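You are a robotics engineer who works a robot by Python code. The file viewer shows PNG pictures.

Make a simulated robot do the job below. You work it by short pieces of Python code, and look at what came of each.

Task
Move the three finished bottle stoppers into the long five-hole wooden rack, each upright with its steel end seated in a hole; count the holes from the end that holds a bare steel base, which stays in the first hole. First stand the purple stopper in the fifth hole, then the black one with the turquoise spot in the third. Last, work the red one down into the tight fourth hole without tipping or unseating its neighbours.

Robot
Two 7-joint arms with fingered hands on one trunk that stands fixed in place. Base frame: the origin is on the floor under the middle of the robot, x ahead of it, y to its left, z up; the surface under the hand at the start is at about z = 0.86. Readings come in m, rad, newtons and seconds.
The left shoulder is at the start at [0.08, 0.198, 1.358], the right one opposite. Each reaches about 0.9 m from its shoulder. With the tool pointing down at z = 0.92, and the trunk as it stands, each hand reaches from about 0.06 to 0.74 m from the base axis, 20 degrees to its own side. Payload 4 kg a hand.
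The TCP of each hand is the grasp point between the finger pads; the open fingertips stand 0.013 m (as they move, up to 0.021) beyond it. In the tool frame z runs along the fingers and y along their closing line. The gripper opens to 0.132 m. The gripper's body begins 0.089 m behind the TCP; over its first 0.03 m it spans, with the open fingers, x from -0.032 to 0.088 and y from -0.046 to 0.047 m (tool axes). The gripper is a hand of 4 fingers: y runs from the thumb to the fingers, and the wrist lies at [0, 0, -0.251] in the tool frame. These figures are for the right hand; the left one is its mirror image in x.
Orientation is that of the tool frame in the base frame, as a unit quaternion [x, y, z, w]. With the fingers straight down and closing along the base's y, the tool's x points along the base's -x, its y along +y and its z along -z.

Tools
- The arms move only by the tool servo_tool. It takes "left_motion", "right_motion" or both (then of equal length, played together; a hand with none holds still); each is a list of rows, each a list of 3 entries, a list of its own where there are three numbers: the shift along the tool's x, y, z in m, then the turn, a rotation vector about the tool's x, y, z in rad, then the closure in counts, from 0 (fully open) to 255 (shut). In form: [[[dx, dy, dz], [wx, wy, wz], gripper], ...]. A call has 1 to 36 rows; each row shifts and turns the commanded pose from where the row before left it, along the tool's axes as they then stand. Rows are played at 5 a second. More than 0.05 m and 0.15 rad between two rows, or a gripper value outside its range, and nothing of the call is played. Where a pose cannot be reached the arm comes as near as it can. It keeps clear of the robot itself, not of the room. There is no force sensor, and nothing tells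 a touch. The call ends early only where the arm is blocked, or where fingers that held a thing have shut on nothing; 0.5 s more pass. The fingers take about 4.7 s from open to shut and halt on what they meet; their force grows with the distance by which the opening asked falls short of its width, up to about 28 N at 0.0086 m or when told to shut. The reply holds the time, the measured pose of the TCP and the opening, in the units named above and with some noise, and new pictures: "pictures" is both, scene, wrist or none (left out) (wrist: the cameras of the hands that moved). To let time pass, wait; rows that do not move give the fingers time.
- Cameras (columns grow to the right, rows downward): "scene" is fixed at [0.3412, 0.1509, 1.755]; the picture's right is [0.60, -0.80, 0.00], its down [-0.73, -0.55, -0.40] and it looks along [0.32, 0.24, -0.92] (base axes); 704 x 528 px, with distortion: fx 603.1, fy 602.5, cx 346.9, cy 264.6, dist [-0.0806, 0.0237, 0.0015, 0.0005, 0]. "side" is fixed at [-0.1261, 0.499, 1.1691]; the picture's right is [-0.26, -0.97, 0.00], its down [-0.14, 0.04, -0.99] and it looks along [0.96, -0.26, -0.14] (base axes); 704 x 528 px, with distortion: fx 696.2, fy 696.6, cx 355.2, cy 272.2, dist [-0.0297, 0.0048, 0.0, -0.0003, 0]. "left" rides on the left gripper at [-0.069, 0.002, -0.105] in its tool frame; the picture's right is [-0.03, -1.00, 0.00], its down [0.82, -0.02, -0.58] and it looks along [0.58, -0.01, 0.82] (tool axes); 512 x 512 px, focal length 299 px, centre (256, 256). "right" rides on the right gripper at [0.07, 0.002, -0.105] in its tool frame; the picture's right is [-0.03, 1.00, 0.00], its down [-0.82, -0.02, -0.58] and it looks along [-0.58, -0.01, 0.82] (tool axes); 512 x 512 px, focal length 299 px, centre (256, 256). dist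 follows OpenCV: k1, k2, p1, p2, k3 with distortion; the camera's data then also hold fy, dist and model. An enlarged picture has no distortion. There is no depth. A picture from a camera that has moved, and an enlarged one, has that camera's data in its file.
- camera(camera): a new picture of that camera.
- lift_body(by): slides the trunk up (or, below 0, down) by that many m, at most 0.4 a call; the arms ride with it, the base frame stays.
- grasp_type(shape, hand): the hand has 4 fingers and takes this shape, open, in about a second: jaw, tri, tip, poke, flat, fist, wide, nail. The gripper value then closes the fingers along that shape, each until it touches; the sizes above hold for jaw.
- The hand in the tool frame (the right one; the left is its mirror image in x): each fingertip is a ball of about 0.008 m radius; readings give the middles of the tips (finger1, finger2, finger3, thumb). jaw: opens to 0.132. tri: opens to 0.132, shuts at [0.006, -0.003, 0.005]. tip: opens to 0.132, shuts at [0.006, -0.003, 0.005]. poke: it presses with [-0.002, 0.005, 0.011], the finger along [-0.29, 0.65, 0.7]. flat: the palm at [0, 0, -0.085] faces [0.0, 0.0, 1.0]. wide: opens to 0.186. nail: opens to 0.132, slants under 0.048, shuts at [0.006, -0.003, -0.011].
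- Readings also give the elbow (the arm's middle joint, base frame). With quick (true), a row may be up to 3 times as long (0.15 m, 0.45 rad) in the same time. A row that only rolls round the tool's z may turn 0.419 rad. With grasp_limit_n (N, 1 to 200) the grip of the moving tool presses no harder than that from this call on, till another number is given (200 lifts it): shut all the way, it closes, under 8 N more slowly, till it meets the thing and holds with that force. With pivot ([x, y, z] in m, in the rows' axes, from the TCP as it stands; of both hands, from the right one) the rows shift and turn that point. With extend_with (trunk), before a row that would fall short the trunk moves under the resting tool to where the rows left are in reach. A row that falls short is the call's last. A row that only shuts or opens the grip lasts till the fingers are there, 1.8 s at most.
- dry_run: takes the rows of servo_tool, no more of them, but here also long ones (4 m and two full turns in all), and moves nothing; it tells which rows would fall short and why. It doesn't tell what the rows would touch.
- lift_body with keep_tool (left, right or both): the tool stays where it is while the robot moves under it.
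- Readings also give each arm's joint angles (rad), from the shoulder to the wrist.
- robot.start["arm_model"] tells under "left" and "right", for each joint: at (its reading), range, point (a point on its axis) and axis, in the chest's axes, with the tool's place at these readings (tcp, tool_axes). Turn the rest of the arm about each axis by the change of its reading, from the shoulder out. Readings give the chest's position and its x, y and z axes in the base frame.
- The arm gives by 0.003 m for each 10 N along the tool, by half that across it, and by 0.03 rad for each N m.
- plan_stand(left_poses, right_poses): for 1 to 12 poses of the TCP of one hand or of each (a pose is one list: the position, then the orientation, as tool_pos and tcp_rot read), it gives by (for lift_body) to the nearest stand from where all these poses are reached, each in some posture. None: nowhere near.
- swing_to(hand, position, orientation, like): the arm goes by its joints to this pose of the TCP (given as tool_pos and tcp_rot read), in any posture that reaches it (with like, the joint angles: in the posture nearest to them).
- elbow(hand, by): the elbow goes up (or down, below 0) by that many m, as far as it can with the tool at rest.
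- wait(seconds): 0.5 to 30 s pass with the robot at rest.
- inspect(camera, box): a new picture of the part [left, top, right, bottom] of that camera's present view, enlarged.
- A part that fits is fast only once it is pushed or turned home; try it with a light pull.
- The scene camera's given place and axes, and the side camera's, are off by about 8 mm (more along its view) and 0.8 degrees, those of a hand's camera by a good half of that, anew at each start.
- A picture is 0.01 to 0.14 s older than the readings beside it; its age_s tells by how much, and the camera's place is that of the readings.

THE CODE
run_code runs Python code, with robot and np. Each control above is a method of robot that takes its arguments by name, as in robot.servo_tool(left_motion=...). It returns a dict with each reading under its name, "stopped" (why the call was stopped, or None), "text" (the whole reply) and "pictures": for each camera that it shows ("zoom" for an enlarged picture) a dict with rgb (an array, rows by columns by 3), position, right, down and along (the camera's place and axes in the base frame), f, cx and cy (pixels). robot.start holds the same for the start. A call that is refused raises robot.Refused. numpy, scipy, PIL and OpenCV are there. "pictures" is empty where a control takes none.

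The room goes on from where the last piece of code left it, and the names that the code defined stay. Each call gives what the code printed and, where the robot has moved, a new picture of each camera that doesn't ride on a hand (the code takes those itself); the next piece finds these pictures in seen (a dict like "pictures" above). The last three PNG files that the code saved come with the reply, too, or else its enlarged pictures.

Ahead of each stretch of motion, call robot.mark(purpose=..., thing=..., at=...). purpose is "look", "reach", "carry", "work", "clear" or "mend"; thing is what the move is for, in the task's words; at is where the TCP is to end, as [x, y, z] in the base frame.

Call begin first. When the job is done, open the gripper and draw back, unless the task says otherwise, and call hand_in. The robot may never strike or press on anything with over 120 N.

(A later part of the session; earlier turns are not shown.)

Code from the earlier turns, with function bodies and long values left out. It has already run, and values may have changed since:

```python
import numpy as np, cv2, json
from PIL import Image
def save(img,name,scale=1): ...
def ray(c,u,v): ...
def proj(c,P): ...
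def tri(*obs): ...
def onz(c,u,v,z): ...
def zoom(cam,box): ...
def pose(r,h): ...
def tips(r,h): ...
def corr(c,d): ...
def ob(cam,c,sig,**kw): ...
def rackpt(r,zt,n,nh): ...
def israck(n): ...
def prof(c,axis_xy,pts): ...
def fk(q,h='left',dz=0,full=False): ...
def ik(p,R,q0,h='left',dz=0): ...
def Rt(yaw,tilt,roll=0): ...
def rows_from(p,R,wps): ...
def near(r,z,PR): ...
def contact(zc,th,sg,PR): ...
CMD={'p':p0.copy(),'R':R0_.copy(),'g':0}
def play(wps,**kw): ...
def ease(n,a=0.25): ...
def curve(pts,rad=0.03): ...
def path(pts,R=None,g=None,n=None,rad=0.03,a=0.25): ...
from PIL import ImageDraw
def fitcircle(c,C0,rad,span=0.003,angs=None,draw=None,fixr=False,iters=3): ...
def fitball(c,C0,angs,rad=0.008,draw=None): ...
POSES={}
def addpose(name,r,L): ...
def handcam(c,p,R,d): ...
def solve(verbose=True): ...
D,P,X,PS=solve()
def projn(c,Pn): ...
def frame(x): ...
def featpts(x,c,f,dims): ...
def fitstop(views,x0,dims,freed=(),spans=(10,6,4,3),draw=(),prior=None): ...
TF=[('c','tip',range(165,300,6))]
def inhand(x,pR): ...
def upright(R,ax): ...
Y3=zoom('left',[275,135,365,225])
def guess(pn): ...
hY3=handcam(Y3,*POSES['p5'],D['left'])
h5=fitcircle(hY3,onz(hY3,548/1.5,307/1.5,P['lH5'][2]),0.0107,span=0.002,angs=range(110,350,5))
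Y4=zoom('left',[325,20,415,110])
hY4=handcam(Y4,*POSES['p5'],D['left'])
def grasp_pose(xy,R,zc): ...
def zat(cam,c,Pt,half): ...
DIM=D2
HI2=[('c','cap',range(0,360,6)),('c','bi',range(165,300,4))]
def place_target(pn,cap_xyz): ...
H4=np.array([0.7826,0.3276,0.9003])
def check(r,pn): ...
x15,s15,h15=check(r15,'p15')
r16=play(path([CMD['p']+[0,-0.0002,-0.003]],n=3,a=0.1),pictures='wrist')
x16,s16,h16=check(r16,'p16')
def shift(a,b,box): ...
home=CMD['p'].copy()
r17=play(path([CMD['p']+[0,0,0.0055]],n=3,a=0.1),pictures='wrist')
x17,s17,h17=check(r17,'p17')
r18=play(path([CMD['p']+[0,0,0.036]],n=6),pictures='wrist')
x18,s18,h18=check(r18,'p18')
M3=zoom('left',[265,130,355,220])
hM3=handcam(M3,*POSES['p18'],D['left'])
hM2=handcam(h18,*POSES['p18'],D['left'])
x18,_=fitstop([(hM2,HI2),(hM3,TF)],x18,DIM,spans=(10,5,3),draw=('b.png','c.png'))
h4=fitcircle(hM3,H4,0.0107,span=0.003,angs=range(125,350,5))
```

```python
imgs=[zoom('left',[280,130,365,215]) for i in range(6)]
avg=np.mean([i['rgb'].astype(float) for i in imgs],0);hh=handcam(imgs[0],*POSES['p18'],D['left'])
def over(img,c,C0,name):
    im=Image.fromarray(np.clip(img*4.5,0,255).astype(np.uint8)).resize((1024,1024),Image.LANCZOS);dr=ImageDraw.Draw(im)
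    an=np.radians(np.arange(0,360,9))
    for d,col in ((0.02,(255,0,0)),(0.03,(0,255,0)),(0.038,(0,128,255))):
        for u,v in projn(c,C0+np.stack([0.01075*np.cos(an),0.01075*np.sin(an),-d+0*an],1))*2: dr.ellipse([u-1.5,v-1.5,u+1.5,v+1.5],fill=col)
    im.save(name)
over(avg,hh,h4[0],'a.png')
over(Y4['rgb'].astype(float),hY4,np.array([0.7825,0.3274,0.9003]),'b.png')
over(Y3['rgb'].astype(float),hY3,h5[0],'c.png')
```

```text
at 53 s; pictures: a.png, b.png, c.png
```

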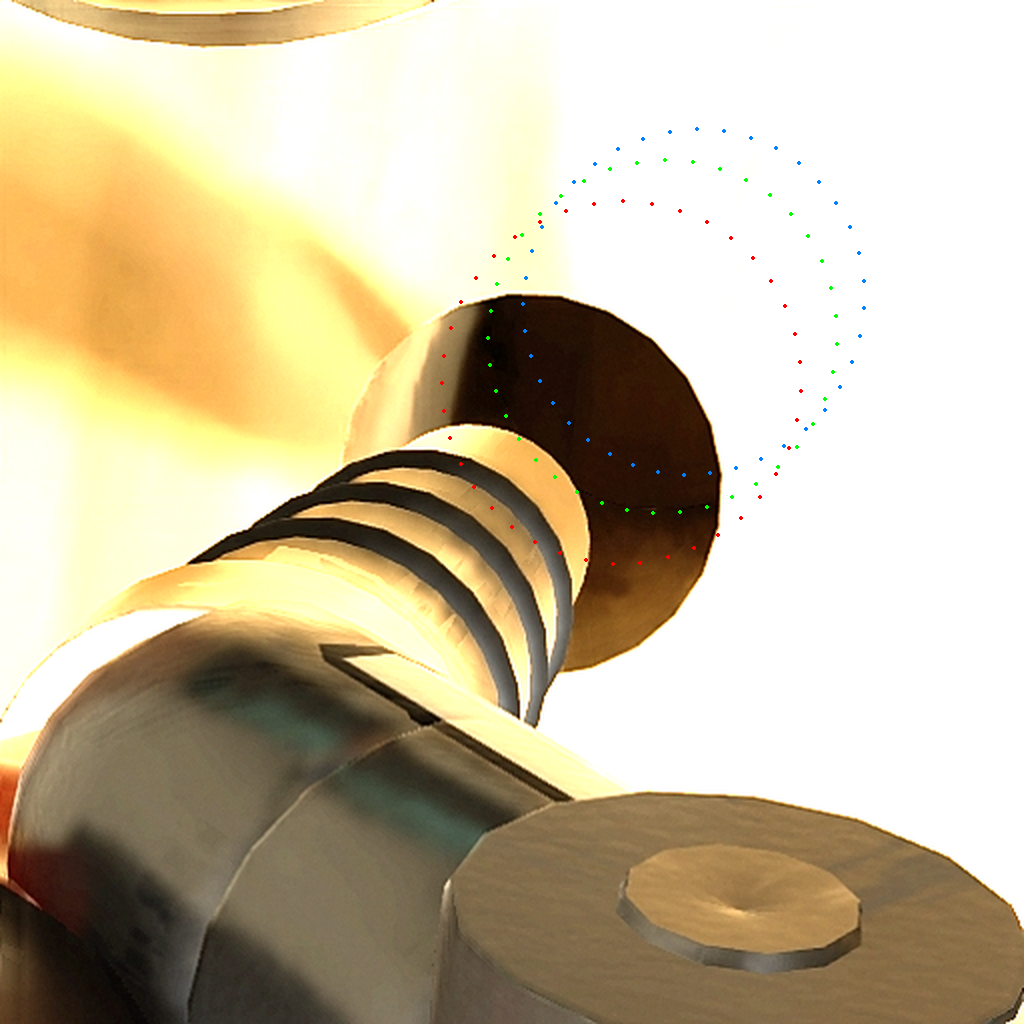

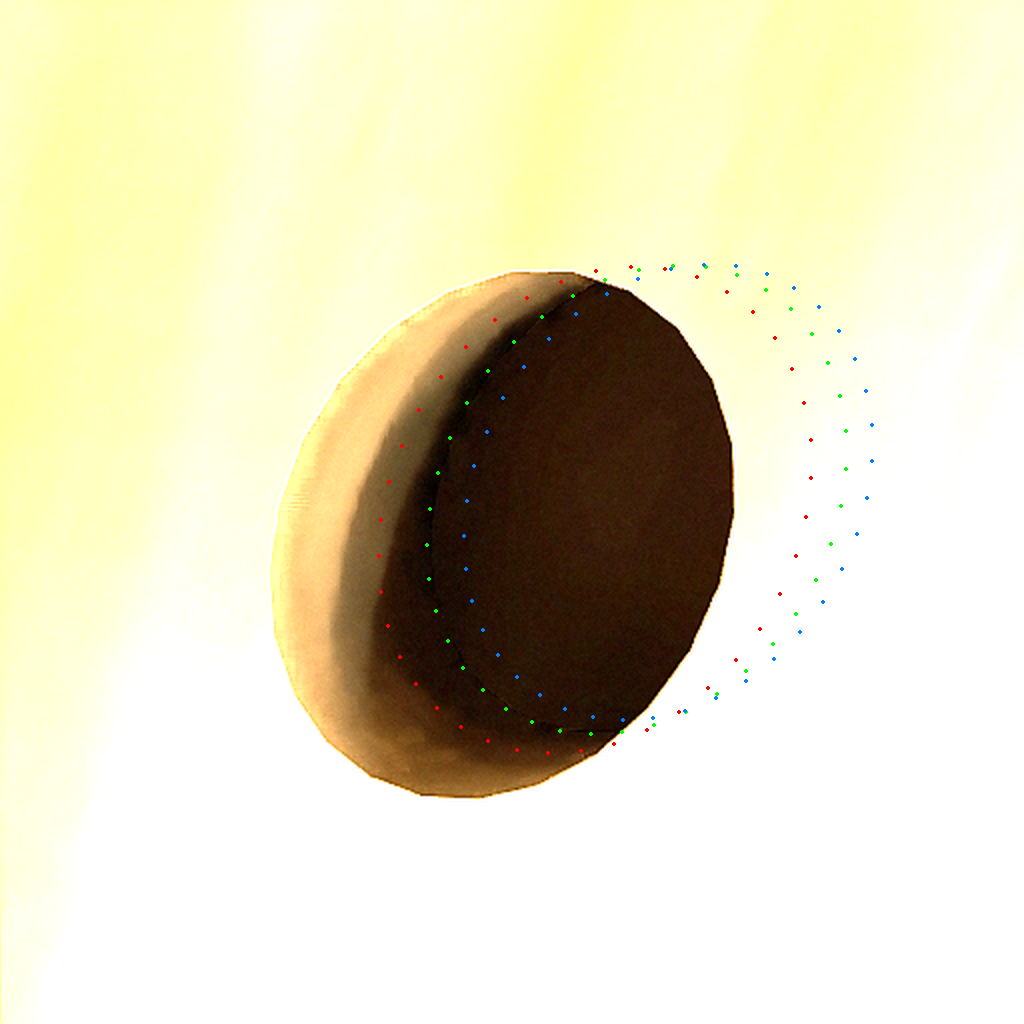

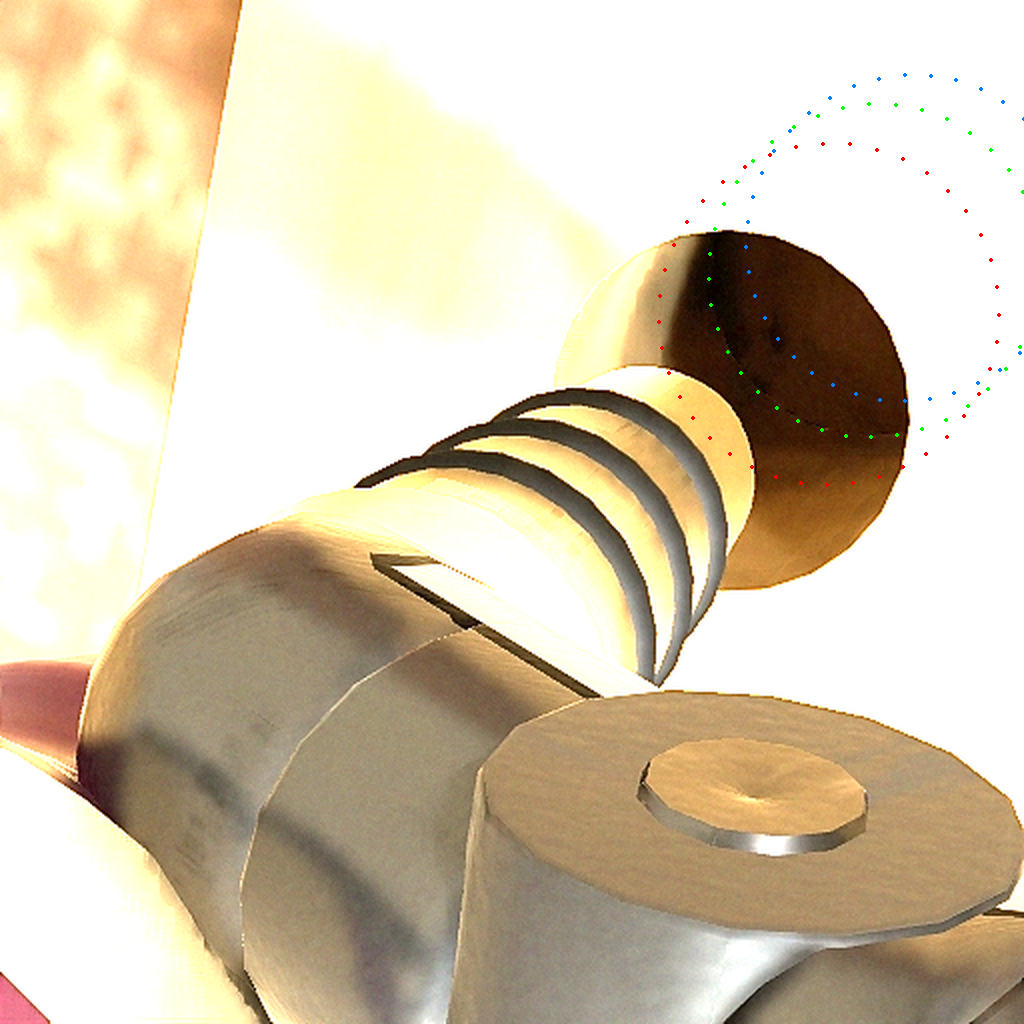

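```python
cap_t,ax_t=inhand(x18,POSES['p18'])
tgt=home+[0,0,-0.002]
robot.mark(purpose='work',thing='red stopper',at=[float(v) for v in tgt])
z0=CMD['p'][2];zs_=z0+(tgt[2]-z0)*np.array([0.06,0.22,0.42,0.6,0.73,0.82,0.88,0.93,0.97,1.0])
r19=play([(np.r_[tgt[:2],z],CMD['R'],255) for z in zs_],pictures='wrist')
x19,s19,h19=check(r19,'p19')
print('red collar mm vs first seating',shift(s16,s19,(305,345,392,390)),'purple',shift(s16,s19,(60,375,160,420)),'black',shift(s16,s19,(535,315,630,360)))
```

```text
t 55.7 stopped None pos [0.7846 0.3286 0.9634] err mm [0.3609 0.5251 4.6516] rot err deg [ 0.0671 -0.0731 -0.005 ]
 width 0.0246 tips [[-0.018, 0.018, 0.0049], [0.0181, 0.0163, 0.0041], [0.0172, -0.0156, 0.0037], [-0.0193, -0.0179, 0.0035]] q [0.183, 0.862, 0.246, 0.518, 2.752, 1.375, 2.74] chest [0.004, 0.0025, 1.3613]
cap [0.7825 0.3274 0.981 ] top leans deg (x,y) [-0.4581  0.087 ] med 0.3
in hand (array([-0.0008,  0.0063, -0.0161]), array([ 0.0084,  0.4384, -0.8987]))
red collar mm vs first seating [0.7877 0.0896] purple [0.0233 0.0025] black [0.0036 0.0062]
at 56 s; pictures: scene, side, b.png, a.png
```

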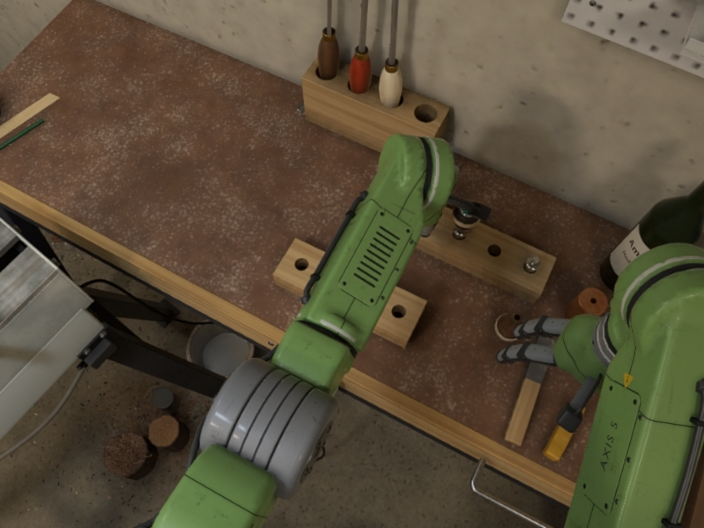

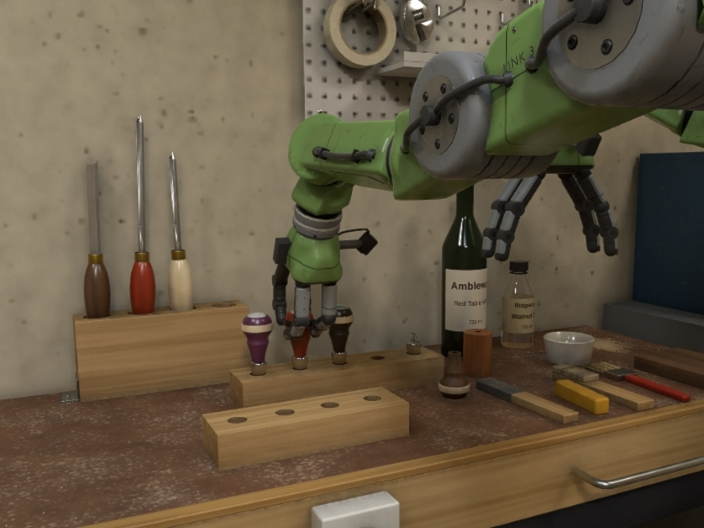

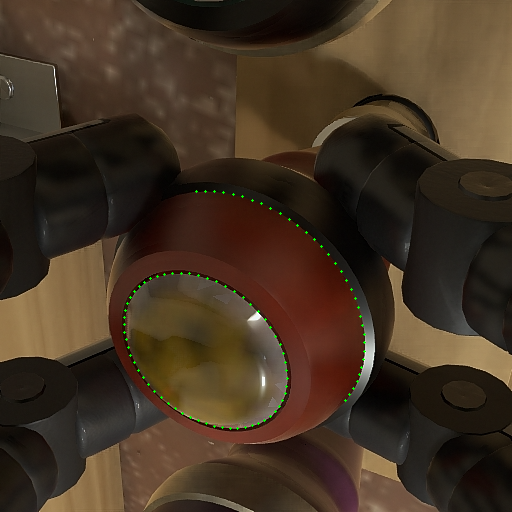

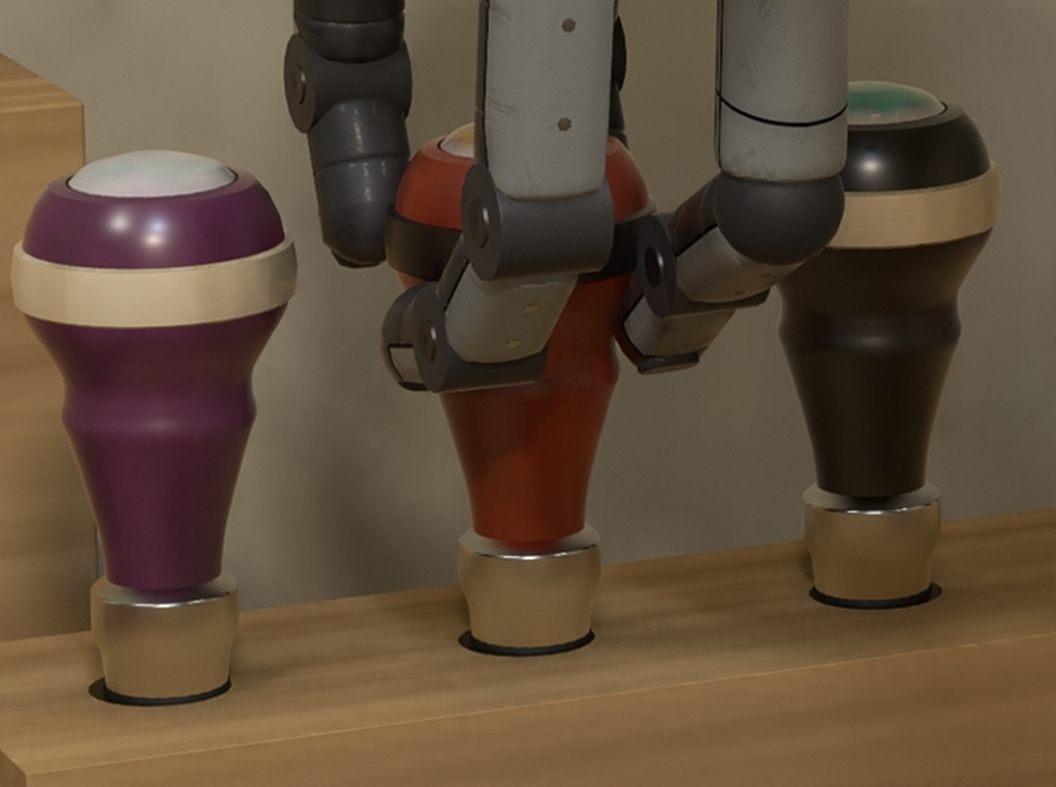

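```python
rel=CMD['p']+[0,0,0.004]
end=rel+[-0.15,0.07,0.12]
robot.mark(purpose='clear',thing='red stopper',at=[float(v) for v in end])
keep=dict(CMD);CMD['p']=rel
w=path([rel+[-0.022,-0.004,0.08],end],n=14,rad=0.03);CMD.update(keep)
w=[(p,R,150 if i<4 else 150*(1-(i-3)/10)) for i,(p,R,g) in enumerate(w)]
w=[(rel,CMD['R'],255),(rel,CMD['R'],150)]+w
for p,R,g in w: print(p,g)
d=robot.dry_run(left_motion=rows_from(CMD['p'],CMD['R'],w))['text'];print(d)
if d.startswith('every row'):
    r20=play(w)
    F1=zoom('side',[220,270,450,442]);F2=zoom('scene',[350,150,570,315])
    cF=corr(F1,D['side'])
    for n in ('lH5','lH4','lH3'): print(n,proj(cF,P[n]+[0,0,0.08]),proj(corr(F2,D['scene']),P[n]+[0,0,0.08]))
```

```text
[0.7842 0.3281 0.9627] 255
[0.7842 0.3281 0.9627] 150
[0.7834 0.3279 0.9657] 150
[0.7809 0.3275 0.9747] 150
[0.7768 0.3267 0.9897] 150
[0.771  0.3257 1.0107] 150
[0.7629 0.3264 1.0308] 135.0
[0.7484 0.3325 1.0454] 120.0
[0.7305 0.3424 1.0527] 105.0
[0.7123 0.353  1.0584] 90.0
[0.6941 0.3635 1.0641] 75.0
[0.6759 0.374  1.0697] 60.0
[0.6577 0.3845 1.0754] 45.00000000000001
[0.6446 0.3921 1.0795] 29.999999999999993
[0.6368 0.3966 1.0819] 14.999999999999996
[0.6342 0.3981 1.0827] 0.0
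every row is in reach
left fingertips at the last pose, as now bent (base frame): [[0.655, 0.384, 1.086], [0.647, 0.419, 1.086], [0.619, 0.415, 1.072], [0.623, 0.378, 1.072]]
t 61.0 stopped None pos [0.6331 0.3988 1.083 ] err mm [-1.1391  0.7251  0.2516] rot err deg [-0.0871  0.0906 -0.1236]
 width 0.1319 tips [[-0.0174, 0.0732, 0.006], [0.0182, 0.074, 0.0052], [0.0183, -0.0734, 0.005], [-0.0183, -0.0742, 0.0058]] q [0.387, 0.18, 1.04, 0.932, 2.517, 2.098, 2.243] chest [0.004, 0.0013, 1.3616]
lH5 [111.3784 137.2215] [142.1017  86.6145]
lH4 [241.1807 124.7688] [257.4198 138.5426]
lH3 [364.3662 112.9509] [375.7414 191.8231]
at 61 s; pictures: scene, side, 147_zoom.png, 148_zoom.png
```

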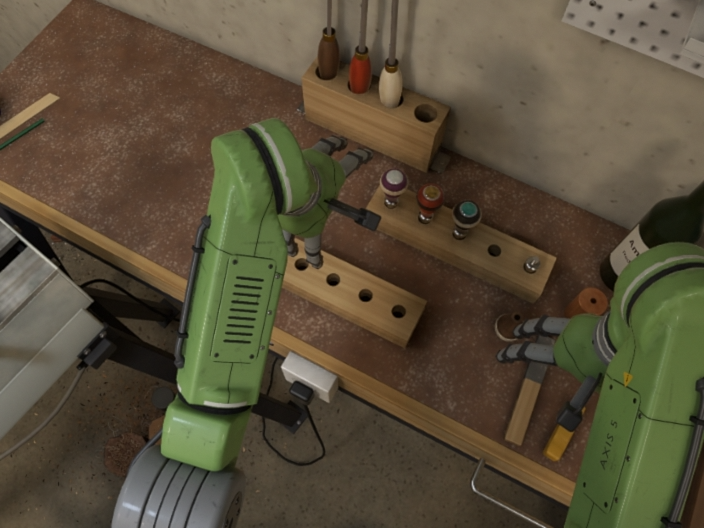

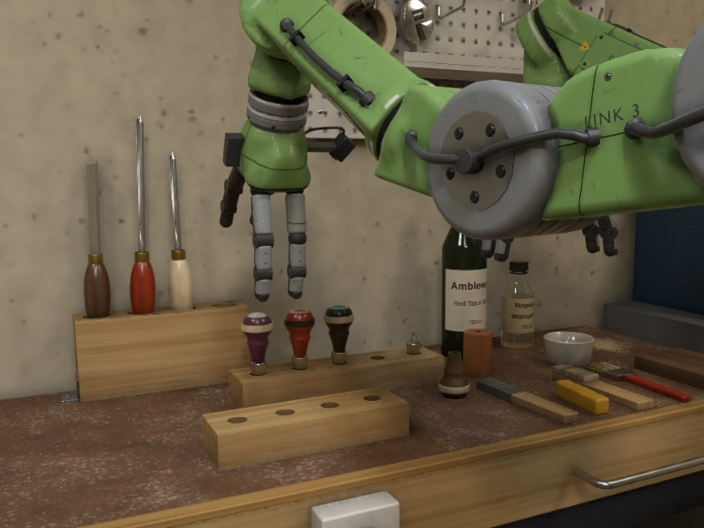

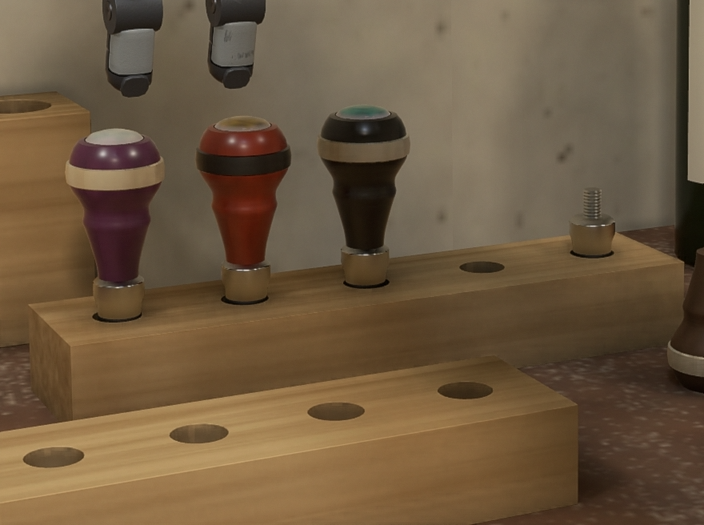

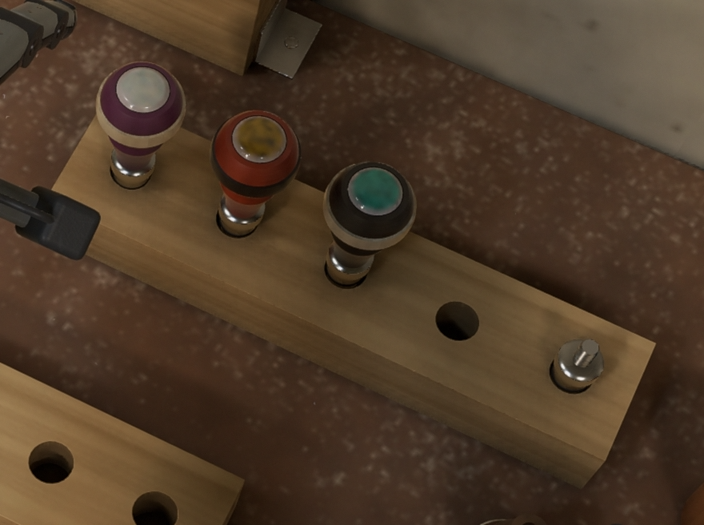

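Request:
hand_in()

```text
Handed in.
```

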